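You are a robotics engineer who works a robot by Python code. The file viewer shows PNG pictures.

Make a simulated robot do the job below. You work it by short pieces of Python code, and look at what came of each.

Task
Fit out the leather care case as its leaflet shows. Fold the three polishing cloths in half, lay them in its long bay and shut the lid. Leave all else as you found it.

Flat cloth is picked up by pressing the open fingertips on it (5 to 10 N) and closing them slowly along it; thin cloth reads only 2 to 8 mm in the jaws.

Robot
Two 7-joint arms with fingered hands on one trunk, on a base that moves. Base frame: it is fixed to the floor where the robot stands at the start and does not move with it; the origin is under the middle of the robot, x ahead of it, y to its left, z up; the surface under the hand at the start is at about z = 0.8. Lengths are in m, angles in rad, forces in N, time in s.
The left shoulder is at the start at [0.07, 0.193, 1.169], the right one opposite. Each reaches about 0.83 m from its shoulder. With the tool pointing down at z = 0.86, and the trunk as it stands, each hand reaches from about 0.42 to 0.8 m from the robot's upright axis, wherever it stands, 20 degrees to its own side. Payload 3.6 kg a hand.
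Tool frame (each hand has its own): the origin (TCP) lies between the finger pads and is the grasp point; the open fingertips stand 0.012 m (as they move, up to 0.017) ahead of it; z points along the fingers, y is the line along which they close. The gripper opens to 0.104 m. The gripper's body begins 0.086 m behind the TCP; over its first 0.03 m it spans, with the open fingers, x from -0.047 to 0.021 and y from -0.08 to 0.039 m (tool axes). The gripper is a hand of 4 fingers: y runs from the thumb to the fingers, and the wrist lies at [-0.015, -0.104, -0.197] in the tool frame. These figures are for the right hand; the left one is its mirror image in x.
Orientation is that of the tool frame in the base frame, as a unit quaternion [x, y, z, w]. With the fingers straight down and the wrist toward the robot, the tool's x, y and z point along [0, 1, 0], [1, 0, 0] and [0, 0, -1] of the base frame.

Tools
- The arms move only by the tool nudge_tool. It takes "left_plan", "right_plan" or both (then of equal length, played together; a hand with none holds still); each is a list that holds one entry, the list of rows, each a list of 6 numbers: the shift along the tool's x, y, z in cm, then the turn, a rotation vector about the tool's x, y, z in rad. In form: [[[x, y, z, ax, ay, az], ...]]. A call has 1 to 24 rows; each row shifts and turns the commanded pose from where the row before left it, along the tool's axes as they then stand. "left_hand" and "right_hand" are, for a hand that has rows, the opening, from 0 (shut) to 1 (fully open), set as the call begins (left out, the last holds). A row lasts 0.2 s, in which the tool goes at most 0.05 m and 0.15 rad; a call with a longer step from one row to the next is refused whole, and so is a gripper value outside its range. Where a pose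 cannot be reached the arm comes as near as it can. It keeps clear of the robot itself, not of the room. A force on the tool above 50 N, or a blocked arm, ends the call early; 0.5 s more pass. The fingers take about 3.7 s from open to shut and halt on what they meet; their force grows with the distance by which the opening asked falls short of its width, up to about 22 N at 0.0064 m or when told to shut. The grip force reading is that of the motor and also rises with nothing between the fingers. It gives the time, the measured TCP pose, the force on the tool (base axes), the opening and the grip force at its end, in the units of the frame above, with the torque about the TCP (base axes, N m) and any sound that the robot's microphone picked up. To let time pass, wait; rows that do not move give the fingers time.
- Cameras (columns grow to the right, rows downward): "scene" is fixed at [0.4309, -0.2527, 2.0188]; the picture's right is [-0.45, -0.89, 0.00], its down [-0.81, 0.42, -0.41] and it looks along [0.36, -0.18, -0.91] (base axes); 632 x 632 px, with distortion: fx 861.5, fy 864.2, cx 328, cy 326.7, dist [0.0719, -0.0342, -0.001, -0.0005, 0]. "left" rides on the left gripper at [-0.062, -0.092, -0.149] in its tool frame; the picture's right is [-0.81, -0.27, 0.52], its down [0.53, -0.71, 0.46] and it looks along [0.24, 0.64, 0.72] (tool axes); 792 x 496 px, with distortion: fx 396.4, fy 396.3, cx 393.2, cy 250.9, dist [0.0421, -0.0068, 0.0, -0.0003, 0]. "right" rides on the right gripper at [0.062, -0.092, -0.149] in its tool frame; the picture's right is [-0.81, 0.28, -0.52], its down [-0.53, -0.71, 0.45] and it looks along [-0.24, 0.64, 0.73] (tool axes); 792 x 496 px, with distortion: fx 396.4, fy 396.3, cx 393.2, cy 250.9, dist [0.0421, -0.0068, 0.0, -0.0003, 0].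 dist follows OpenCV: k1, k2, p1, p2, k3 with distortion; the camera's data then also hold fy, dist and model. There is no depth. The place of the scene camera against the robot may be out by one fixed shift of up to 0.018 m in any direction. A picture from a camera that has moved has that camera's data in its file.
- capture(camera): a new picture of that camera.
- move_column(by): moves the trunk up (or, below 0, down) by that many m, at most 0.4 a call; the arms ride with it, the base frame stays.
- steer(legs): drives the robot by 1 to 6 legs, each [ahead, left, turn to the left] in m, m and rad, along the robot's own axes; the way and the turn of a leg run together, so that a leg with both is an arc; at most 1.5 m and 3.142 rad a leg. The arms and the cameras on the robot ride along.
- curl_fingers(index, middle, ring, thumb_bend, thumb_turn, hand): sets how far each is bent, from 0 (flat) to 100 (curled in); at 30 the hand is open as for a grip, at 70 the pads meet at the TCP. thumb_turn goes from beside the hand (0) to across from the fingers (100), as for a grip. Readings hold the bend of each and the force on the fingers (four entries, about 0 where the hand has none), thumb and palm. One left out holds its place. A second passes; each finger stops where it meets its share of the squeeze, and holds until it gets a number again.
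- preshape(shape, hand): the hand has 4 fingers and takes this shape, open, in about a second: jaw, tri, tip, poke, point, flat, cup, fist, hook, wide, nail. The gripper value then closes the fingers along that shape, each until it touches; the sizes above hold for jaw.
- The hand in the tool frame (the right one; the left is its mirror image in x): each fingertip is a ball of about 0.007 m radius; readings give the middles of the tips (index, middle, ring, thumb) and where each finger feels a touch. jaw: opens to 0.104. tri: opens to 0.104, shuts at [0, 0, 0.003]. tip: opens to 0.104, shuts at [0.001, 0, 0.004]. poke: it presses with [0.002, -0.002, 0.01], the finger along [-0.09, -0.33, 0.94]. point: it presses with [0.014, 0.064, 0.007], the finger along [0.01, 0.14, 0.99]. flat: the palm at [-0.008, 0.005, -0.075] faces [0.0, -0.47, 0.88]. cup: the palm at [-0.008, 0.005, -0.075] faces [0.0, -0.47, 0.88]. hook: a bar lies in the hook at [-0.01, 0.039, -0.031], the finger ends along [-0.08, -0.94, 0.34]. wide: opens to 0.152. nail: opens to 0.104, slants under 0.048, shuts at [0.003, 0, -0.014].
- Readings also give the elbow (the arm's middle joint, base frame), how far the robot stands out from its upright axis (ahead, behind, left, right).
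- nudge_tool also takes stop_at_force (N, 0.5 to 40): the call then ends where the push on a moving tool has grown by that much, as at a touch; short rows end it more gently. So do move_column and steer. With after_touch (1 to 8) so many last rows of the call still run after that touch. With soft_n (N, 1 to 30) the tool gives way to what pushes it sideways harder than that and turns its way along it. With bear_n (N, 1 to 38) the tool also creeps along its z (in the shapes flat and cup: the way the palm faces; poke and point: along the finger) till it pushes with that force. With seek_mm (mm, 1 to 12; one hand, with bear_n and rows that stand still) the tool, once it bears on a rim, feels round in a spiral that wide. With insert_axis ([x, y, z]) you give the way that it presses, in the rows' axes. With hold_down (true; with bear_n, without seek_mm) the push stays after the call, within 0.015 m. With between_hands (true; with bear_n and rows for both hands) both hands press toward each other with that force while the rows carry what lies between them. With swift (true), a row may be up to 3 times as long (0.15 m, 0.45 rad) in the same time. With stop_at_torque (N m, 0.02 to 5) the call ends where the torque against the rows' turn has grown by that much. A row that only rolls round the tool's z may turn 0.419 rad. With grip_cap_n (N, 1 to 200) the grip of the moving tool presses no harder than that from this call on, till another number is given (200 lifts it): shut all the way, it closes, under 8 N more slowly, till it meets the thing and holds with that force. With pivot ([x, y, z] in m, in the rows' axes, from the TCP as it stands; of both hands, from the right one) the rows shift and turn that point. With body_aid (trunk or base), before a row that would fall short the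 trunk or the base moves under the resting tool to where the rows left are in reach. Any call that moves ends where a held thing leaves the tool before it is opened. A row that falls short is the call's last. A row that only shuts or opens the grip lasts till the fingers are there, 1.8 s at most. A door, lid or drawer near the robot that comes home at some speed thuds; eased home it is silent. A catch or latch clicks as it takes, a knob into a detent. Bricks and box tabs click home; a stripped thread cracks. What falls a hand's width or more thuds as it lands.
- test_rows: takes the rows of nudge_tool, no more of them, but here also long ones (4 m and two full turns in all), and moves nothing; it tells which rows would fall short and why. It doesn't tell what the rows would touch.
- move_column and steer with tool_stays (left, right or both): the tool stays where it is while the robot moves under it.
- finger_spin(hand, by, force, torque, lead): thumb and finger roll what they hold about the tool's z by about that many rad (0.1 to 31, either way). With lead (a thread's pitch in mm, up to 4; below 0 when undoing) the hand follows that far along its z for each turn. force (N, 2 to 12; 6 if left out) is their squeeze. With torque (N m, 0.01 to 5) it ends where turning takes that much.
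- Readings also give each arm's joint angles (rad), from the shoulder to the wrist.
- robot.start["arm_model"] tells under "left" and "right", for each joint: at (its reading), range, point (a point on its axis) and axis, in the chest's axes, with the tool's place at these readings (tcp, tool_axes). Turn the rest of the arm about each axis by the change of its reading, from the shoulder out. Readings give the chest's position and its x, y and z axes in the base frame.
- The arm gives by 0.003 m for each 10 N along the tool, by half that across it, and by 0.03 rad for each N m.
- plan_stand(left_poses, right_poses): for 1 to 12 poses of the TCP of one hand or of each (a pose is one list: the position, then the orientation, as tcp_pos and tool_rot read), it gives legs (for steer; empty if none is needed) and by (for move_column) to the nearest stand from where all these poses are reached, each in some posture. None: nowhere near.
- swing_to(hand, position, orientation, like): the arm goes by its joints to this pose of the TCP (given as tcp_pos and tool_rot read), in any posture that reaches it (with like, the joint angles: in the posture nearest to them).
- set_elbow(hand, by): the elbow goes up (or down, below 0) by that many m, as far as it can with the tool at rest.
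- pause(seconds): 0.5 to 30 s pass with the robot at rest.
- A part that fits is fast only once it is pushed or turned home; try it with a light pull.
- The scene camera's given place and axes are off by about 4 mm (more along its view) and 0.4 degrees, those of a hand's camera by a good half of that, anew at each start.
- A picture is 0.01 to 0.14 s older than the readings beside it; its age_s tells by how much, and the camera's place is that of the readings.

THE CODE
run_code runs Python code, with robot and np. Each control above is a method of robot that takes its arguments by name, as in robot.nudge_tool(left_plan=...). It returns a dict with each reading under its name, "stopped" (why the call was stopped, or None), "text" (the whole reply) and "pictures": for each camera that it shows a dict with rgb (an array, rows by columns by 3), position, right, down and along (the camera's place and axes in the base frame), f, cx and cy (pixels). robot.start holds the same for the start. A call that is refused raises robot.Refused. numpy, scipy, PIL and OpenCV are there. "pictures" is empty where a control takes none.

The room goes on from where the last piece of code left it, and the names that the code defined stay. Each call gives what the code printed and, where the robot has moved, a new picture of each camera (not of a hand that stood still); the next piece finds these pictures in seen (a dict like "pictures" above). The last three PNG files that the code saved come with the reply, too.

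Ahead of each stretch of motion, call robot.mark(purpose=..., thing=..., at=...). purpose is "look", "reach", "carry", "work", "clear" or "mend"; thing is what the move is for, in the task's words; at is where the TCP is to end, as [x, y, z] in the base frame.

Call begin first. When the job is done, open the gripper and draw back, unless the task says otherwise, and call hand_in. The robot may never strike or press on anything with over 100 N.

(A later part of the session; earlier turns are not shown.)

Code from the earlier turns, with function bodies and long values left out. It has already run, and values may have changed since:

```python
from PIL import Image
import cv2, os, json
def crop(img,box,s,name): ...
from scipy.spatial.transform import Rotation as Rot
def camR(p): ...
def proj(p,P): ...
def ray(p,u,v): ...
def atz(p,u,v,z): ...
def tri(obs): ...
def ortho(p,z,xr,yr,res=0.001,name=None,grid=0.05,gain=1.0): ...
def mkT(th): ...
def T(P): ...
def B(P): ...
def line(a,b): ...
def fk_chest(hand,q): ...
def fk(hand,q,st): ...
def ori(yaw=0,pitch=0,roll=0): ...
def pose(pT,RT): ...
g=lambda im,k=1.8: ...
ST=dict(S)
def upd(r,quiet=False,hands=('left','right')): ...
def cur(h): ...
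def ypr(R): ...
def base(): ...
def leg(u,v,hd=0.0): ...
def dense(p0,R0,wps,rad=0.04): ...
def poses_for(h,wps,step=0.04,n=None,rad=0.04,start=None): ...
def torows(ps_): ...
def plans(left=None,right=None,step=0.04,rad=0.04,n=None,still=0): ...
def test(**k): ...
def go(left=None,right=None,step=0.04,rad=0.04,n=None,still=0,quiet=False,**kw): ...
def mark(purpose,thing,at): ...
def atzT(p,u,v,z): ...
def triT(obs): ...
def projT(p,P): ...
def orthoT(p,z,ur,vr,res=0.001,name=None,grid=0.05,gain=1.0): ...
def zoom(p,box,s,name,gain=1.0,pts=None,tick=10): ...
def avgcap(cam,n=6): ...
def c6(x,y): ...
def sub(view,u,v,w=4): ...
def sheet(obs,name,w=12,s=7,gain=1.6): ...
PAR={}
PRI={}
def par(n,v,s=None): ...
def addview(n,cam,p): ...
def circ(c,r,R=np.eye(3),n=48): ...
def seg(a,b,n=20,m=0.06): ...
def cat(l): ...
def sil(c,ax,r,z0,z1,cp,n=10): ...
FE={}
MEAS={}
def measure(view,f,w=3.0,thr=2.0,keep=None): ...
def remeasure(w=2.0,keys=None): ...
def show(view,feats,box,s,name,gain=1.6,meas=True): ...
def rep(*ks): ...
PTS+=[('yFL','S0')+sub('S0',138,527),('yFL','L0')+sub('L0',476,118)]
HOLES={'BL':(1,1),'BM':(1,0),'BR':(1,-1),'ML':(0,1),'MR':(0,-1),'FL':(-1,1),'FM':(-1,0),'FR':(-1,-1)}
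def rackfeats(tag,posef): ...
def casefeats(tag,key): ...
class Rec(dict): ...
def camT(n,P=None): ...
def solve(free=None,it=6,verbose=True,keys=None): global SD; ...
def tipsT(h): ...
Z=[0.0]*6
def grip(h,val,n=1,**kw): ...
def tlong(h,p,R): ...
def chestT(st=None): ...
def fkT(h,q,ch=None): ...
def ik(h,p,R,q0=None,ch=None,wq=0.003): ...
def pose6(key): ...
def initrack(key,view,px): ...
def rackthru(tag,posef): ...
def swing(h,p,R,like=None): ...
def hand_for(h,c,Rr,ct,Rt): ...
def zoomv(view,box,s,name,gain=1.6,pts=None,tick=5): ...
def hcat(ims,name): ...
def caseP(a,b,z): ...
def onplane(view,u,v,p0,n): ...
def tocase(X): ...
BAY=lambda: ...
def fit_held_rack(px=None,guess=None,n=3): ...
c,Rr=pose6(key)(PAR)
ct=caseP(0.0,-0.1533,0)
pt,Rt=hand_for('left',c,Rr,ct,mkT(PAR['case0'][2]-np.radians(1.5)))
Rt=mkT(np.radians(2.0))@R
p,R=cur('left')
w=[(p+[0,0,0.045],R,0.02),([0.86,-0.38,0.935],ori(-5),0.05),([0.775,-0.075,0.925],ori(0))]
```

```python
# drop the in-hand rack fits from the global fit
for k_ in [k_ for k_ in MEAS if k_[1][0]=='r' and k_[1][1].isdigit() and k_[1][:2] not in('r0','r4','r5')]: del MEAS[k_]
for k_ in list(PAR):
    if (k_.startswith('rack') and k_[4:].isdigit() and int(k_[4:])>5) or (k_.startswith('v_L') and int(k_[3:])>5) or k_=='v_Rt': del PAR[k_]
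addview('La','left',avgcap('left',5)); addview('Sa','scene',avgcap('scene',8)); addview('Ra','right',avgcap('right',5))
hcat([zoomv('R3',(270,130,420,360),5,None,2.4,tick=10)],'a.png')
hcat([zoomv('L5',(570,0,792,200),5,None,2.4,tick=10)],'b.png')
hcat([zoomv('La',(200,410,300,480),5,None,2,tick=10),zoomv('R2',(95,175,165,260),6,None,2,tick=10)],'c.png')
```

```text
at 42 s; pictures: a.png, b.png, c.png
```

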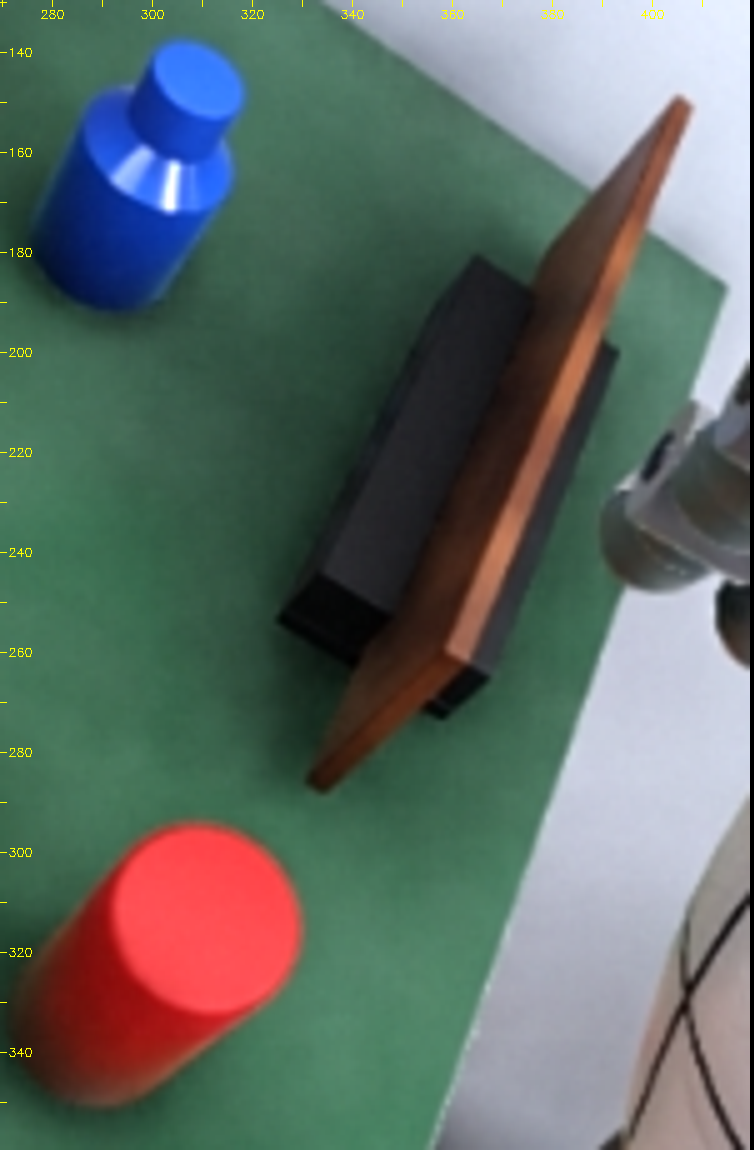

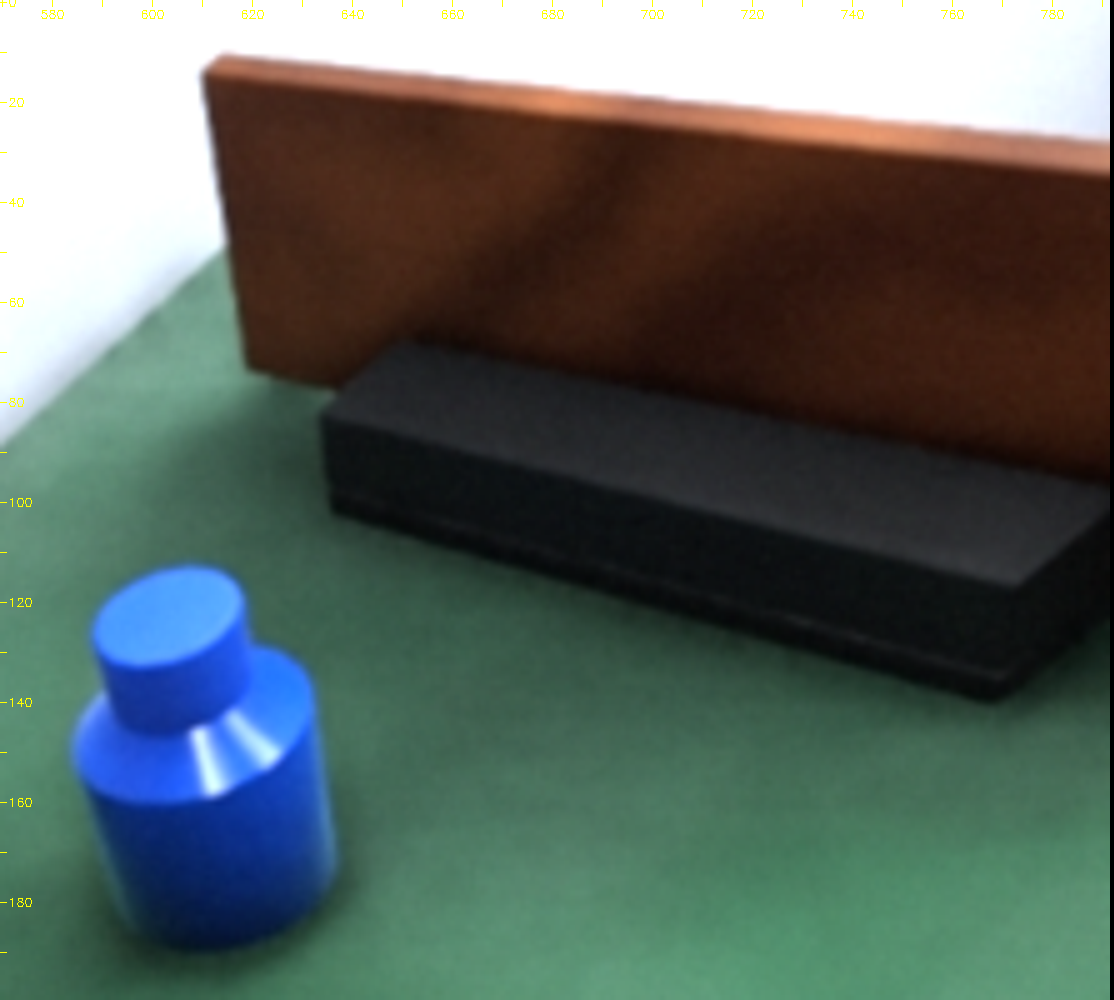

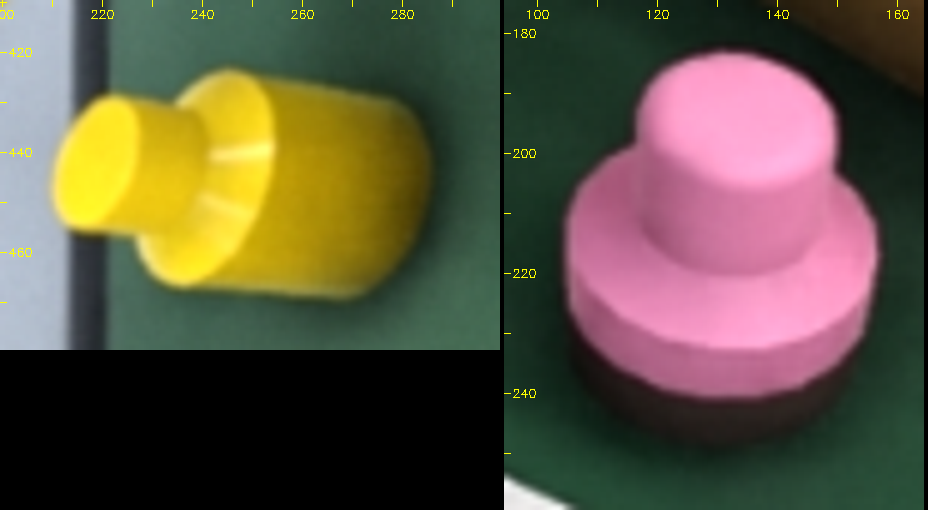

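```python
par('cyl',[0.0148,0.049],[.002,.004])                    # r,h
par('bot',[0.0148,0.036,0.0085,0.056,0.042],[.002,.005,.002,.005,.005])   # r, shoulder z, neck r, top z, neck start z
par('dau',[0.0148,0.029,0.008,0.056,0.016,0.014],[.002,.005,.002,.005,.005,.002])  # r, shoulder z, neck r, top z, bristle top z, bristle r
KIND=dict(white='cyl',orange='cyl',red='cyl',yellow='bot',blue='bot',pink='dau',purple='dau',green='dau')
def arc(c,r,R,cp,half=75,n=20):
    d=R.T@(cp-c); a0=np.arctan2(d[1],d[0]); a=a0+np.radians(np.linspace(-half,half,n))
    return c+r*np.c_[np.cos(a),np.sin(a),0*a]@R.T, np.c_[-np.sin(a),np.cos(a),0*a]@R.T
def itemfeats(tag,kind,posef):
    def mk(fn):
        def f(P,cp):
            c,R=posef(P); return fn(P[kind],c,R,R[:,2],cp)
        return f
    if kind=='cyl':
        F=dict(top=lambda d,c,R,z,cp:circ(c+z*d[1],d[0],R,36),sil=lambda d,c,R,z,cp:sil(c,z,d[0],0.004,d[1]-0.003,cp),base=lambda d,c,R,z,cp:arc(c,d[0],R,cp))
    elif kind=='bot':
        F=dict(top=lambda d,c,R,z,cp:circ(c+z*d[3],d[2],R,28),sil=lambda d,c,R,z,cp:sil(c,z,d[0],0.004,d[1]-0.002,cp),base=lambda d,c,R,z,cp:arc(c,d[0],R,cp),sh=lambda d,c,R,z,cp:arc(c+z*d[1],d[0],R,cp,110,28))
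    else:
        F=dict(top=lambda d,c,R,z,cp:arc(c+z*d[3],d[2],R,2*c-cp,85),sh=lambda d,c,R,z,cp:arc(c+z*d[1],d[0],R,cp,115,28),ring=lambda d,c,R,z,cp:arc(c+z*d[4],d[0],R,cp,80),sil=lambda d,c,R,z,cp:sil(c,z,d[0],d[4],d[1],cp,5),base=lambda d,c,R,z,cp:arc(c,d[5],R,cp,70))
    for k_,fn in F.items(): FE[tag+'.'+k_]=mk(fn)
    return [tag+'.'+k_ for k_ in F]
init=dict(white=(0.789,-0.048),orange=(0.7895,-0.110),pink=(0.799,-0.2756),purple=(0.799,-0.4597),
  yellow=tri([(camT('La'),219,441.5),(camT('Sa'),146,485)])[0][:2],blue=tri([(camT('L5'),603.5,123),(camT('R3'),308.5,145.5)])[0][:2],
  red=onplane('R3',311,313,np.array([0,0,.8495]),np.array([0,0,1.]))[:2],green=onplane('R0',170.5,184,np.array([0,0,.857]),np.array([0,0,1.]))[:2])
print(init,tri([(camT('La'),219,441.5),(camT('Sa'),146,485)]),tri([(camT('L5'),603.5,123),(camT('R3'),308.5,145.5)]))
IF={}
for n_,xy in init.items():
    par('i_'+n_,xy,0.01); IF[n_]=itemfeats(n_,KIND[n_],lambda P,n_=n_:(np.r_[P['i_'+n_],P['z0']],np.eye(3)))
print('div far top',tri([(camT('L5'),612,12.5),(camT('R3'),406.3,150)]))
for q_,z_ in(((361.3,261),0.862),((333,287.5),0.804)): print(onplane('R3',*q_,np.array([0,0,z_]),np.array([0,0,1.])))
print('div far bottom',tri([(camT('L5'),619,73.5),(camT('R3'),381,178)]))
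SEEN=dict(white=['S0','S','R0','L2'],orange=['S0','S','R0','La'],pink=['S0','S','L1','R2'],purple=['S0','S','R1','R2'],yellow=['S0','L0','La','Sa'],blue=['R1','R3','L5'],red=['R3'],green=['R0'])
def tile(view,feats,size=240,gain=1.8,pad=8):
    c=camT(view); uv=np.vstack([proj(c,FE[f](PAR,c['position'])[0]) for f in feats]); m=(uv.max(0)+uv.min(0))/2; h=int(np.ptp(uv,axis=0).max()/2+pad)
    show(view,feats,(int(m[0])-h,int(m[1])-h,int(m[0])+h,int(m[1])+h),size/(2*h),'t.png',gain); im=np.array(Image.open('t.png').resize((size,size))); os.remove('t.png'); return im
def tiles(lst,name,per=5,**k):
    t=[tile(v_,f_,**k) for v_,f_ in lst]
    while len(t)%per: t.append(0*t[0])
    Image.fromarray(np.vstack([np.hstack(t[i:i+per]) for i in range(0,len(t),per)])).save(name)
tiles([(v_,IF[n_]) for n_,vs in SEEN.items() for v_ in vs],'a.png')
```

```text
{'white': (0.789, -0.048), 'orange': (0.7895, -0.11), 'pink': (0.799, -0.2756), 'purple': (0.799, -0.4597), 'yellow': array([0.8046, 0.1162]), 'blue': array([ 0.9877, -0.6066]), 'red': array([ 0.8439, -0.6797]), 'green': array([ 0.5333, -0.1338])} (array([0.8046, 0.1162, 0.8599]), [0.0005801073239639934, 0.0005801073239641472]) (array([ 0.9877, -0.6066,  0.8566]), [5.041151148894853e-05, 5.0411511489180535e-05])
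div far top (array([ 1.0656, -0.6919,  0.8624]), [0.00014272096643730433, 0.00014272096643730861])
[ 0.902 -0.696  0.862]
[ 0.9022 -0.6961  0.804 ]
div far bottom (array([ 1.0672, -0.6908,  0.8058]), [0.00131808905412865, 0.0013180890541286084])
at 42 s; pictures: a.png
```

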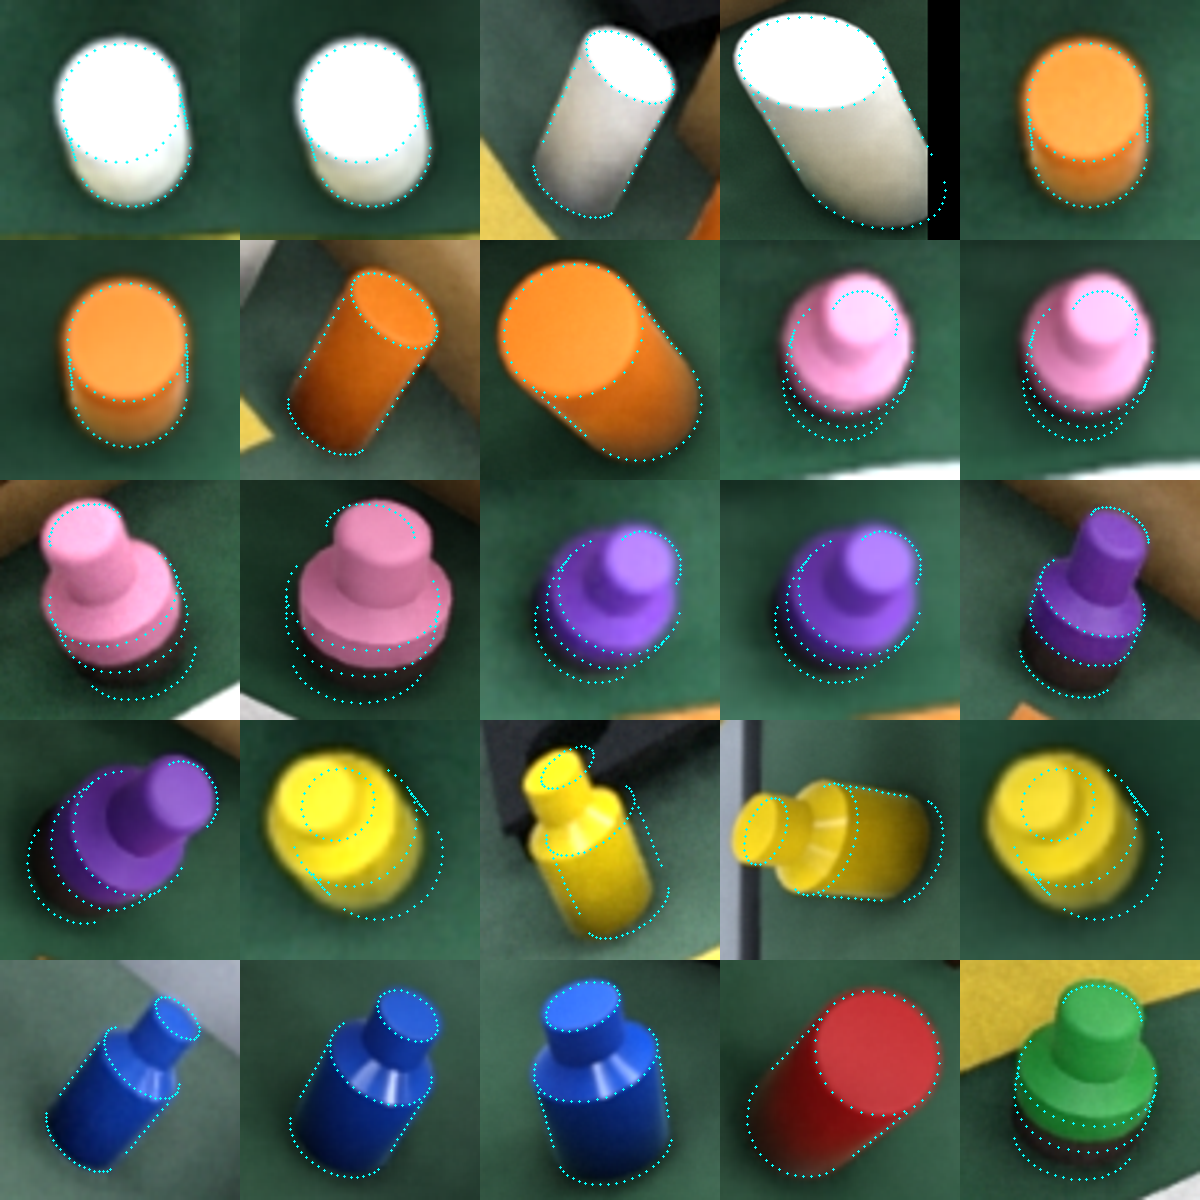

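```python
PAR['i_pink']+=[0.002,-0.002]; PAR['i_yellow']+=[0.0,0.003]; PAR['i_purple']+=[0.001,0]; PAR['i_green']+=[0.002,0]
PTS[:]=[o for o in PTS if o[0] not in('whT','piT','puT','orT')]
for k_ in('whT','piT','puT','orT'): PAR.pop('p_'+k_,None)
for w_ in(3,2,1.5):
    ks=[]
    for n_,vs in SEEN.items():
        for v_ in vs:
            if v_ in('S0',) and n_!='yellow': continue
            for f in IF[n_]:
                if v_[0]=='S' and (f.endswith('sil') or f.endswith('base') or f.endswith('ring')): continue
                measure(v_,f,w_*(0.6 if v_[0]=='S' else 1),2.0); ks.append((v_,f))
    solve(['cyl','bot','dau']+['i_'+n_ for n_ in KIND],keys=[k_ for k_ in ks if k_ in MEAS],verbose=False)
# seated rack
par('rackS',[0.9414,-0.436,-0.007,0.8086],[.005,.005,.05,.002])
seat=lambda P:(P['rackS'][[0,1,3]],mkT(P['rackS'][2])); rackthru('rS',seat)
for f in HOLES: measure('Sa','rS'+f,2.5,2)
measure('Sa','rSeL',2.5,3)
for f in('cobF','citF','cotR'): measure('Sa',f,2,3,keep=lambda i,uv:uv[0]>335)
measure('La','cobF',3,2,keep=lambda i,uv:415<uv[0]<740)
# divider
par('divd',[0.082,0.0025,0.058],[.003,.001,.004]); par('div0',[0.984,-0.694,0.804,0,0,0.024],[.01,.01,.003,.03,.005,.05])
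def divfeats(tag,posef):
    def E(a,b,n):
        def f(P,cp):
            c,R=posef(P); d=P['divd']; side=np.sign((cp-c)@R[:,1]); s=lambda q:c+R@(np.array([q[0],q[1]*side,q[2]])*d); return seg(s(a),s(b),n)
        return f
    F=dict(topfar=E((-1,-1,1),(1,-1,1),30),topnear=E((-1,1,1),(1,1,1),30),bot=E((-1,1,0),(1,1,0),30),endBn=E((1,1,0),(1,1,1),12),endBf=E((1,-1,0),(1,-1,1),12),endFn=E((-1,1,0),(-1,1,1),12),endFf=E((-1,-1,0),(-1,-1,1),12),
           tB=E((1,-1,1),(1,1,1),3),bF=E((-1,-1,0),(-1,1,0),3),tF=E((-1,-1,1),(-1,1,1),3))
    for k_,f in F.items(): FE[tag+'.'+k_]=f
    return [tag+'.'+k_ for k_ in F]
DF=divfeats('d0',pose6('div0'))
for f in('topfar','topnear','endBn'): measure('L5','d0.'+f,2.5,2)
measure('L5','d0.bot',3,2,keep=lambda i,uv:uv[0]<634)
for f in('topfar','topnear','endBn','endFf','tB','bF','tF'): measure('R3','d0.'+f,2,2)
measure('R3','d0.bot',2,2,keep=lambda i,uv:uv[1]>266)
solve(); remeasure(1.5); solve()
rep('cam_scene','cam_left','cam_right','z0','cased','case0','rackS','rackd','divd','div0','cyl','bot','dau',*['i_'+n_ for n_ in KIND])
tiles([(v_,IF[n_]) for n_,vs in SEEN.items() for v_ in vs[-2:]]+[('Sa',['rS'+f for f in HOLES]),('R3',DF),('L5',DF)],'a.png',per=4,size=300)
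```

```text
blocks 195 worse than 0.4 px: {'S:citF': (40, 0.48), 'R3:cifB': (3, 0.6), 'Sa:rSBL': (30, 0.45), 'Sa:rSBM': (32, 0.73), 'Sa:rSBR': (32, 0.58), 'Sa:rSMR': (32, 0.51), 'Sa:rSFM': (25, 0.43), 'Sa:rSFR': (26, 0.48), 'Sa:rSeL': (24, 0.61)}
blocks 195 worse than 0.4 px: {'S:citF': (40, 0.44), 'R3:cifB': (3, 0.59), 'Sa:rSBL': (27, 0.47), 'Sa:rSBM': (31, 0.7), 'Sa:rSBR': (32, 0.5), 'Sa:rSMR': (32, 0.46), 'Sa:rSFM': (28, 0.45), 'Sa:rSFR': (28, 0.45), 'Sa:rSeL': (24, 0.62)}
cam_scene [ 0.0038 -0.0007  0.0109  0.0004 -0.0008  0.0033] +- [0.0015 0.0016 0.0013 0.0011 0.0008 0.0009]
cam_left [ 0.0017  0.0013 -0.0016 -0.0031 -0.0008 -0.001 ] +- [0.0011 0.001  0.0009 0.0008 0.0008 0.0008]
cam_right [ 0.0005 -0.0002  0.0002  0.0012  0.0046 -0.0016] +- [0.0011 0.001  0.0009 0.001  0.001  0.0009]
z0 [0.8003] +- [0.0008]
cased [0.0918 0.2449 0.0667 0.0076 0.007 ] +- [0.0002 0.0003 0.0002 0.0001 0.0004]
case0 [ 0.9416 -0.283  -0.007 ] +- [0.001  0.0012 0.0009]
rackS [ 0.9408 -0.4361 -0.0157  0.8115] +- [0.0011 0.0012 0.0016 0.0013]
rackd [0.0819 0.082  0.052  0.0163 0.0191 0.0525 0.0067] +- [0.0001 0.0001 0.0001 0.     0.0002 0.0004 0.0001]
divd [0.0829 0.0023 0.057 ] +- [0.0002 0.     0.0003]
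div0 [ 0.9834 -0.6944  0.8047  0.0039  0.0012  0.0178] +- [0.0011 0.0012 0.0008 0.0023 0.002  0.0016]
cyl [0.0151 0.0489] +- [0.     0.0001]
bot [0.015  0.034  0.0088 0.0547 0.042 ] +- [0.     0.0001 0.     0.0001 0.005 ]
dau [0.015  0.0266 0.0086 0.0521 0.0146 0.0146] +- [0.     0.0002 0.0001 0.0002 0.0002 0.0001]
i_white [ 0.7894 -0.0487] +- [0.0009 0.0013]
i_orange [ 0.7896 -0.1107] +- [0.0009 0.0012]
i_red [ 0.843  -0.6803] +- [0.001  0.0012]
i_yellow [0.8074 0.1206] +- [0.001  0.0014]
i_blue [ 0.989  -0.6079] +- [0.001  0.0012]
i_pink [ 0.8025 -0.2765] +- [0.0009 0.0012]
i_purple [ 0.8002 -0.4597] +- [0.0009 0.0011]
i_green [ 0.5354 -0.1321] +- [0.0009 0.0012]
at 42 s; pictures: a.png
```

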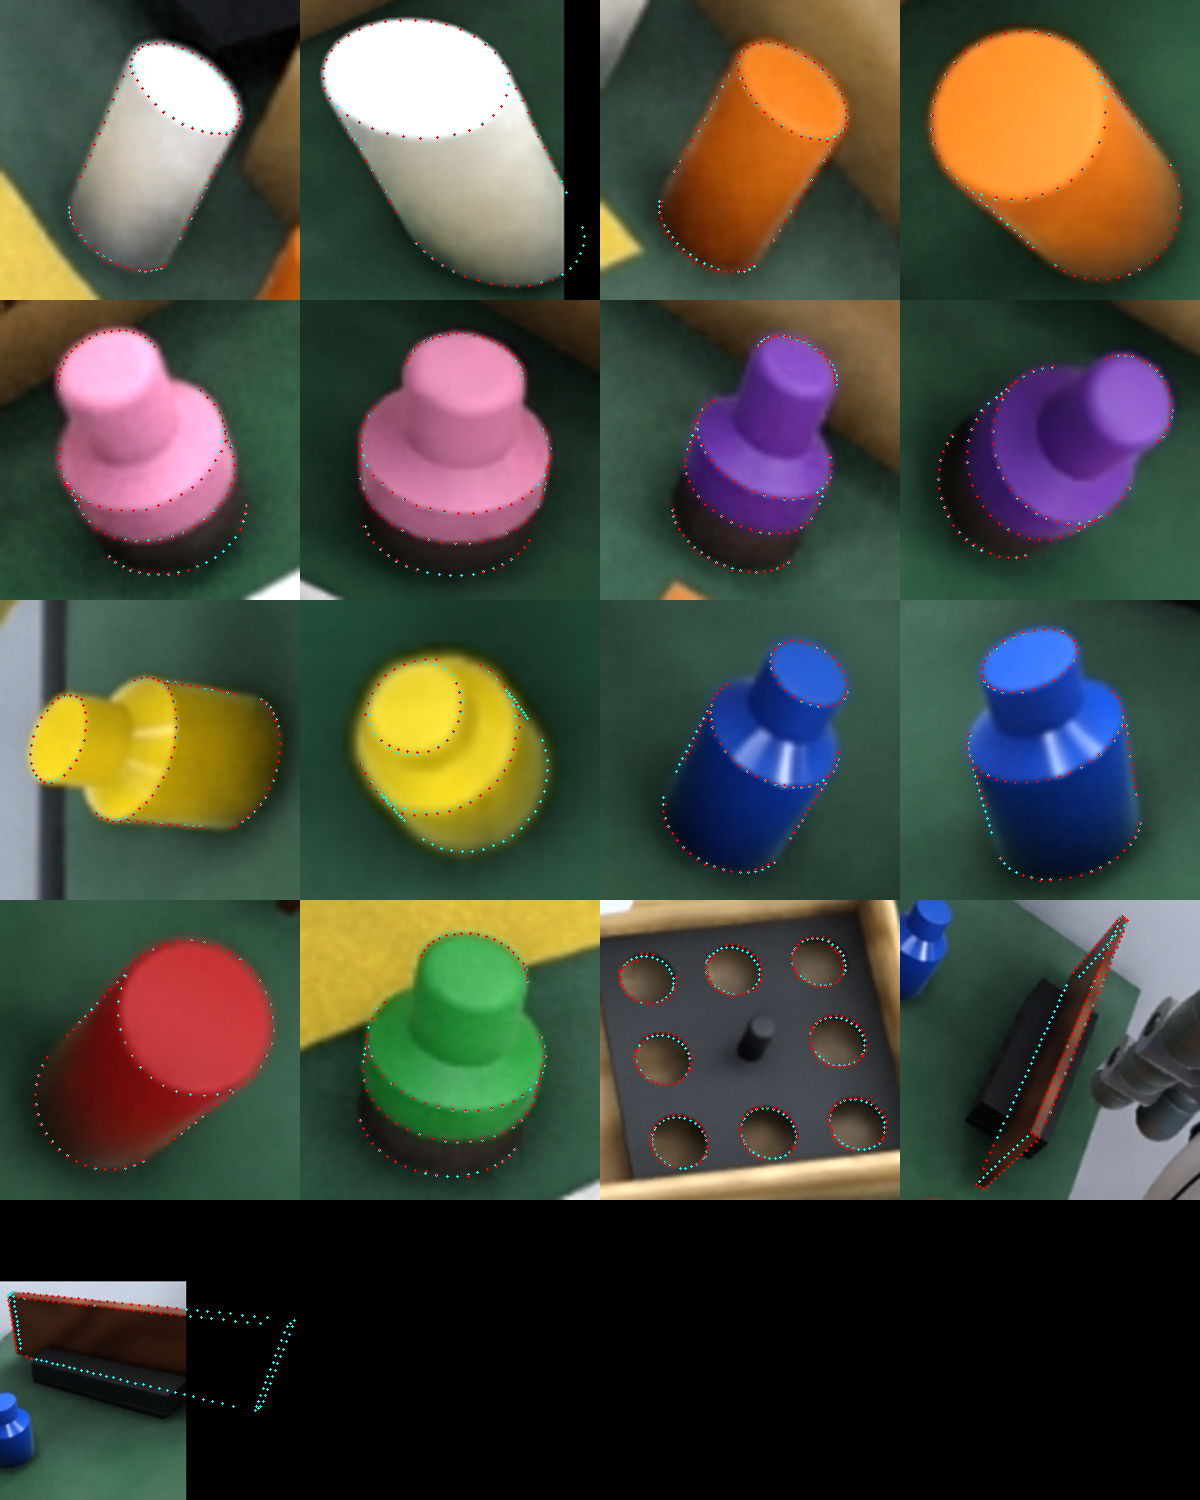

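```python
for k_ in [k_ for k_ in MEAS if k_[1][:2]=='rS']: del MEAS[k_]
PRI['rackS'][0][:]=PAR['rackS']; PRI['rackS'][0][3]=0.8084; PRI['rackS'][1][:]=[.002,.002,.01,.0007]
mark('reach','divider',[0.983,-0.694,0.845])
r=upd(robot.move_column(by=-0.10,tool_stays='both')); print(chestT(),ST['stands out'],ST['trunk travel left (down, up)'],ST['left_joint angles'],ST['right_joint angles'],T(ST['left_elbow']),T(ST['right_elbow']))
```

```text
t 44.4 stopped: None
left T [ 0.7731 -0.0757  0.9267] ypr [ 0.   0.2 -0.1] F [-0.1 -0.1  0.1] gap 0.0513 grip 0.1
right T [ 0.7899 -0.6923  0.9716] ypr [-0.4 -0.   0. ] F [-0.   0.1  0.1] gap 0.1037 grip 0.0
(array([ 0.3303, -0.4118,  1.0841]), array([[ 0.8278, -0.0021,  0.561 ],
       [ 0.0017,  1.    ,  0.0012],
       [-0.561 ,  0.    ,  0.8278]])) [0.6, 0.28, 0.56, 0.55] [-0.303, 0.233] [2.107, 1.415, -1.335, 2.049, 1.251, -1.21, 0.677] [2.098, 1.222, -1.164, 2.033, 1.239, -1.436, 0.792] [0.4225 0.0846 1.075 ] [ 0.4798 -0.8885  1.075 ]
at 44 s; pictures: scene
```

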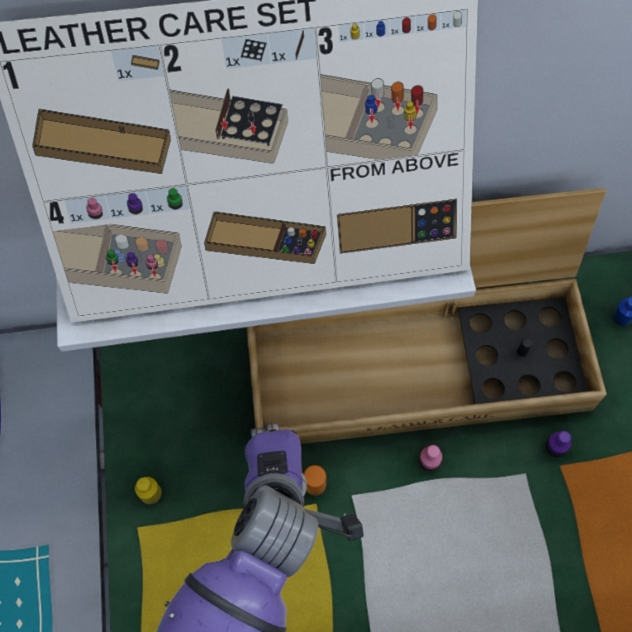

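```python
r=upd(robot.preshape(shape='tri',hand='right'),hands=['right']); print(ST['right_fingertips'],ST['right_bend'])
for rl in(-20,-30):
    Rd=ori(91,0,rl); dp=np.array([0.9834,-0.6944,0.843])
    w=[(dp+[-0.02,0,0.06],Rd,0.02),(dp,Rd)]
    test(right=w)
    test(right=w+[(dp+[0,0,0.09],Rd),([0.941,-0.345,0.92],ori(89.6,0,rl)),([0.941,-0.345,0.847],ori(89.6,0,rl))],step=0.3)
    for P_ in(dp,[0.941,-0.345,0.847]):
        q,e=ik('right',np.array(P_),Rd); print(q.round(2),round(e,4),fkT('right',q)[2][[3,5]].round(3).tolist())
```

```text
t 45.3 stopped: None
right T [ 0.7899 -0.6924  0.9706] ypr [-0.4 -0.1 -0.1] F [-0.1  0.2  0. ] gap 0.1021 grip 0.1
[[0.008, 0.0581, 0.0026], [-0.0087, 0.0589, 0.0035], [-0.0247, -0.0067, -0.0518], [-0.0001, -0.0589, 0.0024]] [31.0, 30.0, 93.0, 30.0, 97.0]
17 rows: right hand would fall short: row 16, 17 (row 16: the arm is stretched; short by 0.021 m and 0.0 rad; the last pose is in reach with the trunk moved by -0.1 m; with body_aid the robot looks for a place from which the rows are in reach)
right fingertips at the last pose, as now bent (base frame): [[0.7, -0.932, 0.837], [0.715, -0.936, 0.842], [0.69, -0.998, 0.9], [0.668, -1.045, 0.841]]
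6 rows: every row is in reach
[ 2.03  0.4  -0.86  0.22  1.61 -1.44 -1.98] 0.0121 [[0.643, -0.706, 1.051], [0.918, -0.795, 1.034]]
[ 1.92  0.12 -1.15  0.91  1.47 -1.07 -1.07] 0.0003 [[0.653, -0.616, 1.008], [0.889, -0.45, 1.037]]
18 rows: every row is in reach
6 rows: every row is in reach
[ 1.85  0.58 -0.83  0.64  1.68 -1.29 -1.9 ] 0.0005 [[0.613, -0.756, 1.008], [0.899, -0.8, 1.021]]
[ 1.91  0.24 -1.27  1.16  1.37 -0.89 -0.95] 0.0002 [[0.649, -0.651, 1.002], [0.857, -0.451, 1.025]]
at 45 s; pictures: scene
```

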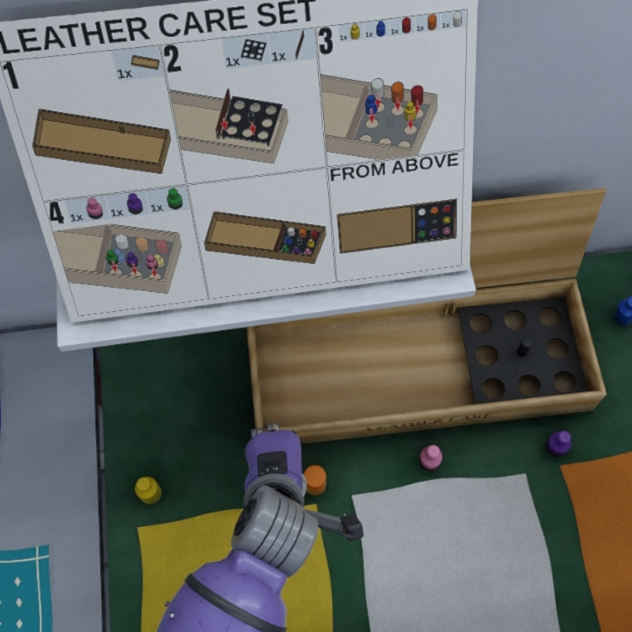

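```python
Rd=ori(91,0,-32); dp=np.array([0.9834-0.002,-0.6944,0.8445])
w=[(dp+[-0.015,0,0.05],Rd,0.025),(dp,Rd)]
if test(right=w,step=0.042):
    mark('reach','divider',dp); r=go(right=w,right_hand=0.26,step=0.042); print(ST['right_fingertips'],ST['right_joint angles'],T(ST['right_elbow']))
```

```text
17 rows: every row is in reach
t 49.2 stopped: None
right T [ 0.9824 -0.6939  0.8445] ypr [ 91.1   0.1 -32.2] F [-0.4 -0.6  0.4] gap 0.0286 grip 0.1
["right joints allow a turn about the tool's z of: [0.873, -0.349]"]
[[0.0089, 0.021, 0.0039], [-0.0091, 0.0214, 0.0042], [-0.025, -0.0061, -0.0546], [-0.0003, -0.0216, 0.0029]] [1.885, 0.658, -1.045, 0.73, 1.881, -1.187, -1.904] [ 0.6032 -0.7744  1.014 ]
at 49 s; pictures: scene, right
```

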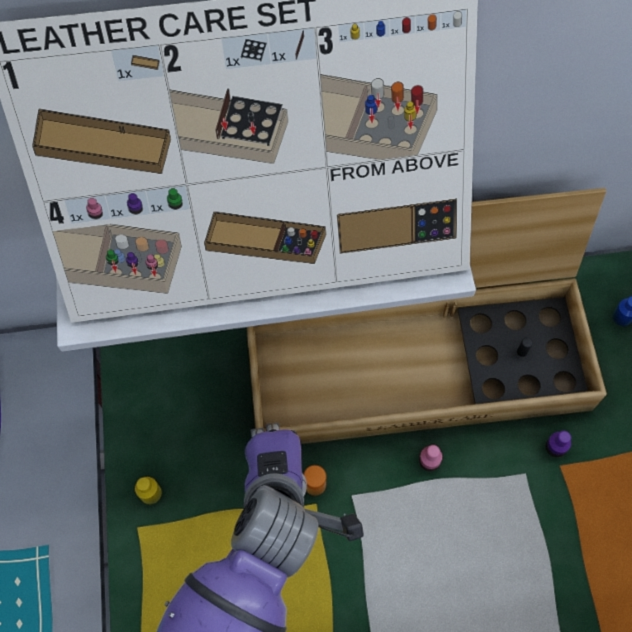

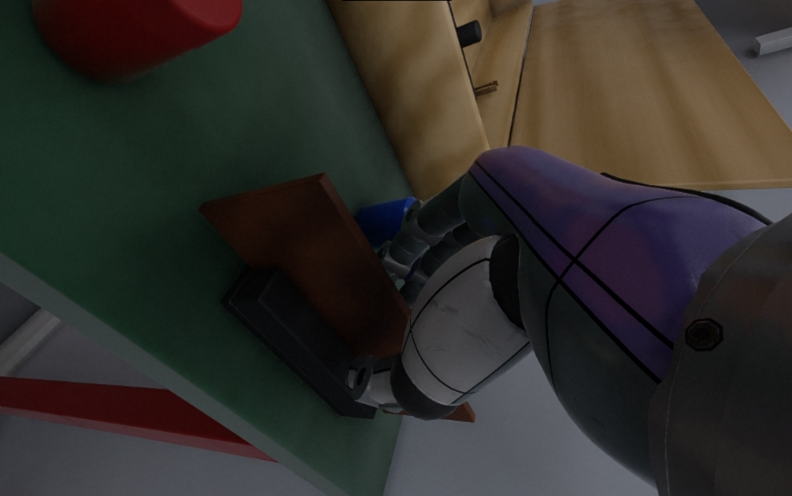

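```python
addview('Rb','right',avgcap('right',6))
measure('Rb','d0.topfar',4,1.2,keep=lambda i,uv:uv[1]<285); measure('Rb','d0.endFf',4,1.2); measure('Rb','d0.bot',4,1.2,keep=lambda i,uv:uv[1]<262)
measure('Rb','d0.endBn',4,1.2,keep=lambda i,uv:uv[0]>440)
for f in('sil','base','top'): measure('Rb','red.'+f,4,1.2)
solve(); remeasure(1.5); solve(); rep('cam_right','cam_left','div0','divd','case0','v_Rb','i_red','i_blue')
p,R=cur('right'); c,Rr=pose6('div0')(PAR); print('divider centre in tool',R.T@(c+Rr@[0,0,0.04]-p))
show('Rb',DF+IF['red']+[tipsT('right')],(0,0,560,450),2.2,'a.png',2.6)
```

```text
blocks 192 worse than 0.4 px: {'S:citF': (40, 0.44), 'R3:cifB': (3, 0.61), 'Rb:red.top': (3, 2.55)}
blocks 192 worse than 0.4 px: {'S:citF': (40, 0.44), 'R3:cifB': (4, 0.59)}
cam_right [ 0.0009  0.0005  0.0002  0.0013  0.0057 -0.001 ] +- [0.0007 0.0005 0.0008 0.0009 0.0009 0.0008]
cam_left [ 0.0025  0.0006 -0.002  -0.0025 -0.0007 -0.0008] +- [0.0006 0.0007 0.0008 0.0007 0.0008 0.0007]
div0 [ 0.983  -0.6957  0.8048 -0.0011  0.0004  0.0167] +- [0.0006 0.0006 0.0008 0.0015 0.0011 0.0011]
divd [0.0829 0.0023 0.0575] +- [0.0002 0.     0.0001]
case0 [ 0.9414 -0.2843 -0.0076] +- [0.0005 0.0006 0.0009]
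v_Rb [-0.0001  0.0001  0.0004  0.0003  0.0001  0.0001] +- [0.0005 0.0006 0.0005 0.0007 0.0007 0.0007]
i_red [ 0.8426 -0.6813] +- [0.0005 0.0005]
i_blue [ 0.9886 -0.609 ] +- [0.0005 0.0005]
divider centre in tool [-0.0007 -0.0018  0.0001]
at 49 s; pictures: a.png
```

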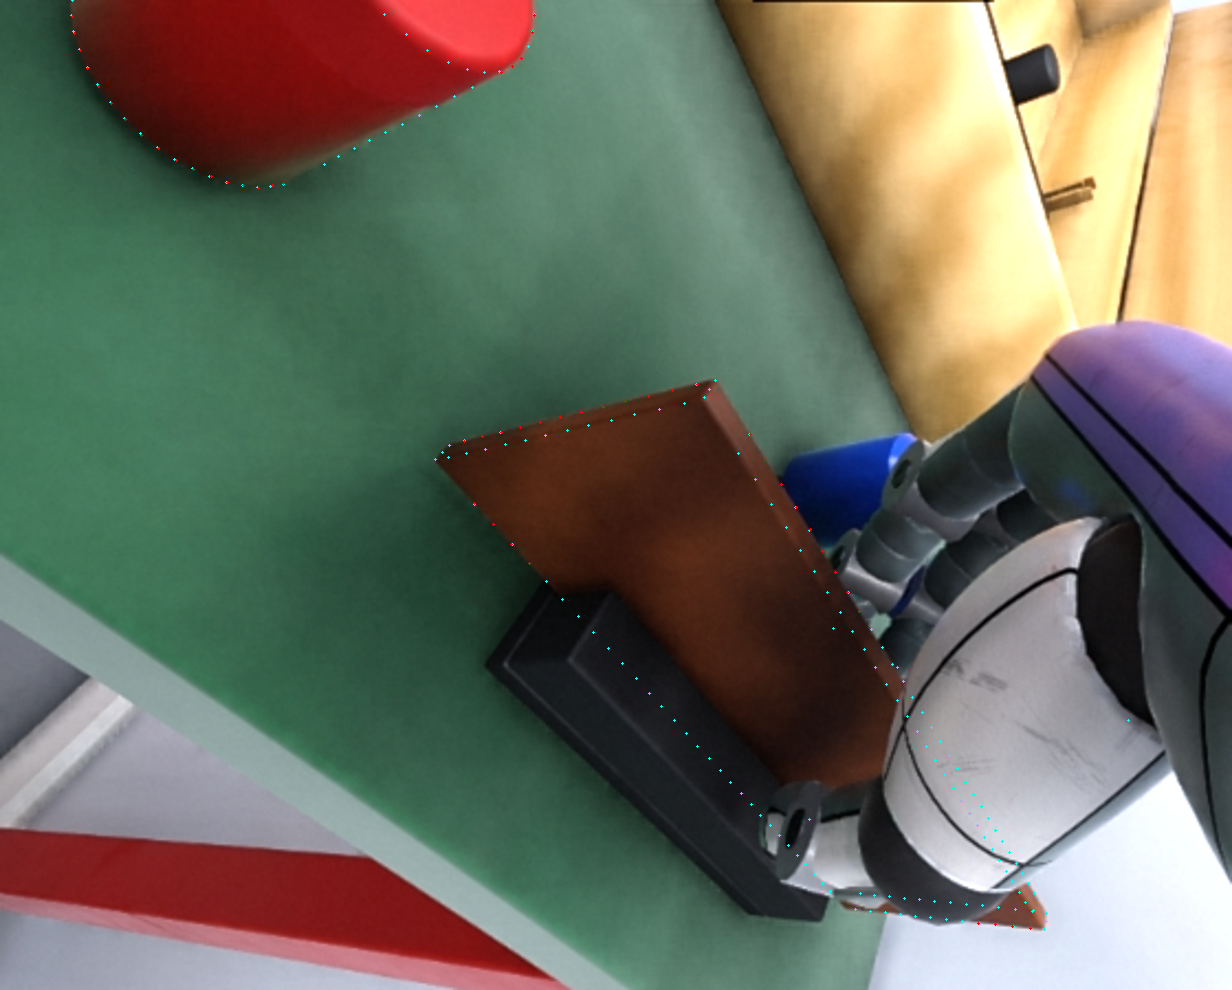

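```python
r=upd(robot.nudge_tool(right_plan=[[[0,-0.15,0,0,0,0]]+[Z]*6],right_hand=0.0,grip_cap_n=14),hands=['right']); print(ST['right_fingertips'],ST['right_finger forces'])
if ST['right_finger_force']>8:
    p,R=cur('right'); mark('carry','divider',[0.941,-0.346,0.848])
    r=go(right=[(p+[0,0,0.03],R,0.008),(p+[-0.02,0.01,0.082],R)],step=0.02); print(ST['right_fingertips'],ST['right_finger forces'])
```

```text
t 51.1 stopped: None
right T [ 0.9816 -0.6956  0.8439] ypr [ 91.1  -0.  -32.2] F [-0.8 -0.3  0.2] gap 0.0038 grip 13.9
["right joints allow a turn about the tool's z of: [0.873, -0.175]"]
[[0.008, 0.0058, 0.0024], [-0.0091, 0.005, 0.0037], [-0.0248, -0.0068, -0.0584], [-0.0002, -0.0105, 0.0016]] [4.9, 6.8, 0.0, 0.0, 11.6, 0.0]
t 52.9 stopped: None
right T [ 0.9623 -0.6853  0.9262] ypr [ 91.1  -0.  -32.2] F [-0.4 -0.5 -0.1] gap 0.0016 grip 14.1
["right joints allow a turn about the tool's z of: [0.873, -0.698]"]
[[0.0084, 0.0049, 0.0042], [-0.0091, 0.005, 0.0037], [-0.0242, -0.005, -0.0657], [-0.0002, -0.0105, 0.0016]] [5.8, 6.0, 0.1, 0.0, 11.8, 0.0]
at 53 s; pictures: scene, right
```

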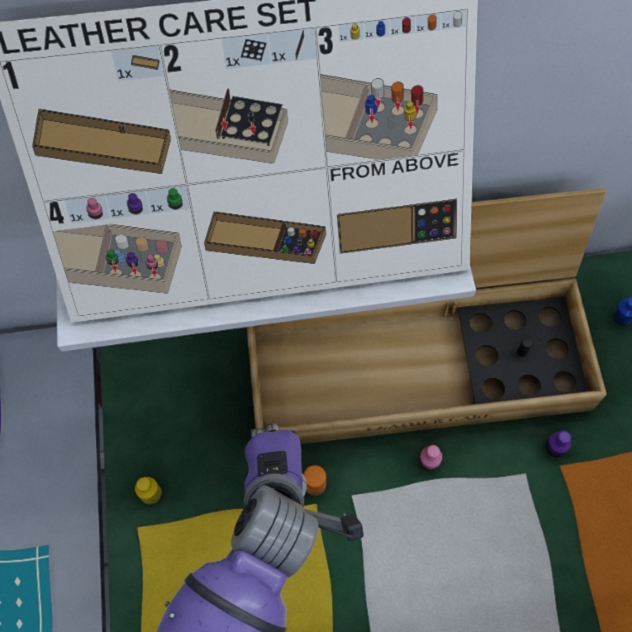

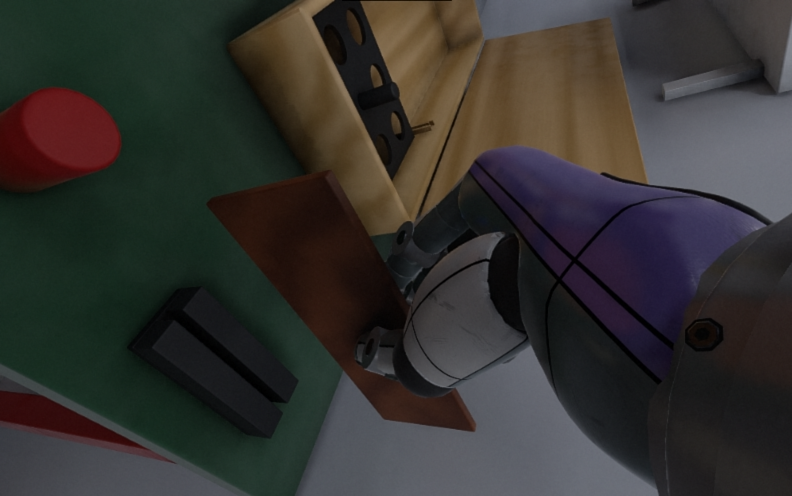

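```python
CNT=[0]
def tmpview(cam,n=4):
    CNT[0]+=1; v=f'{cam[0].upper()}x{CNT[0]}'; addview(v,cam,avgcap(cam,n)); return v
def fit_div(c0,R0,scene=False):
    v=tmpview('right'); key='div'+v; par(key,np.r_[c0,Rot.from_matrix(R0).as_rotvec()],[.01]*3+[.2]*3); fs=divfeats(key,pose6(key)); vs=[v]
    for w_ in(7,4,2,1.5):
        measure(v,key+'.topfar',w_,1.2,keep=lambda i,uv:uv[1]<280); measure(v,key+'.endFf',w_,1.2)
        measure(v,key+'.bot',w_,1.2,keep=lambda i,uv:not(335<uv[1]<380)); measure(v,key+'.endBn',w_,1.2); measure(v,key+'.topfar2',w_,1.2) if False else None
        solve([key],verbose=False,keys=[q for q in MEAS if q[1].startswith(key+'.')])
    print('divider',PAR[key][:3],np.degrees(PAR[key][3:]),'sd',SD[key]); return v,key,fs
p,R=cur('right'); c,Rr=pose6('div0')(PAR)
v,key,fs=fit_div(c+p-np.array([0.9816,-0.6956,0.8439]),Rr)
c,Rr=pose6(key)(PAR); DIVREL=(R.T@(c-p),R.T@Rr)
SLOTB=-0.0620
ct=caseP(0,SLOTB,0); ct[2]=0.879
pt,Rt=hand_for('right',c,Rr,ct,mkT(PAR['case0'][2])); print(pt,ypr(Rt))
show(v,fs,(180,150,520,450),3,'a.png',2.6)
w=[(pt+[0,-0.04,0.008],Rt),(pt,Rt)]
if test(right=w): r=go(right=w,step=0.035); print(ST['right_fingertips'])
```

```text
divider [ 0.9651 -0.6835  0.8814] [-2.3243  1.194  -0.7402] sd [0.0002 0.0002 0.0002 0.0027 0.0017 0.0015]
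[ 0.9372 -0.3498  0.9237] [ 91.4   2.3 -33.5]
11 rows: every row is in reach
t 55.7 stopped: None
right T [ 0.9381 -0.3503  0.9242] ypr [ 91.2   2.4 -33.4] F [-0.6 -0.9  0.1] gap 0.0014 grip 14.1
["right joints allow a turn about the tool's z of: [3.142, -0.873]"]
[[0.0084, 0.0049, 0.0042], [-0.0082, 0.0057, 0.0041], [-0.0246, -0.0044, -0.066], [-0.0002, -0.0105, 0.0016]]
at 56 s; pictures: scene, right, a.png
```

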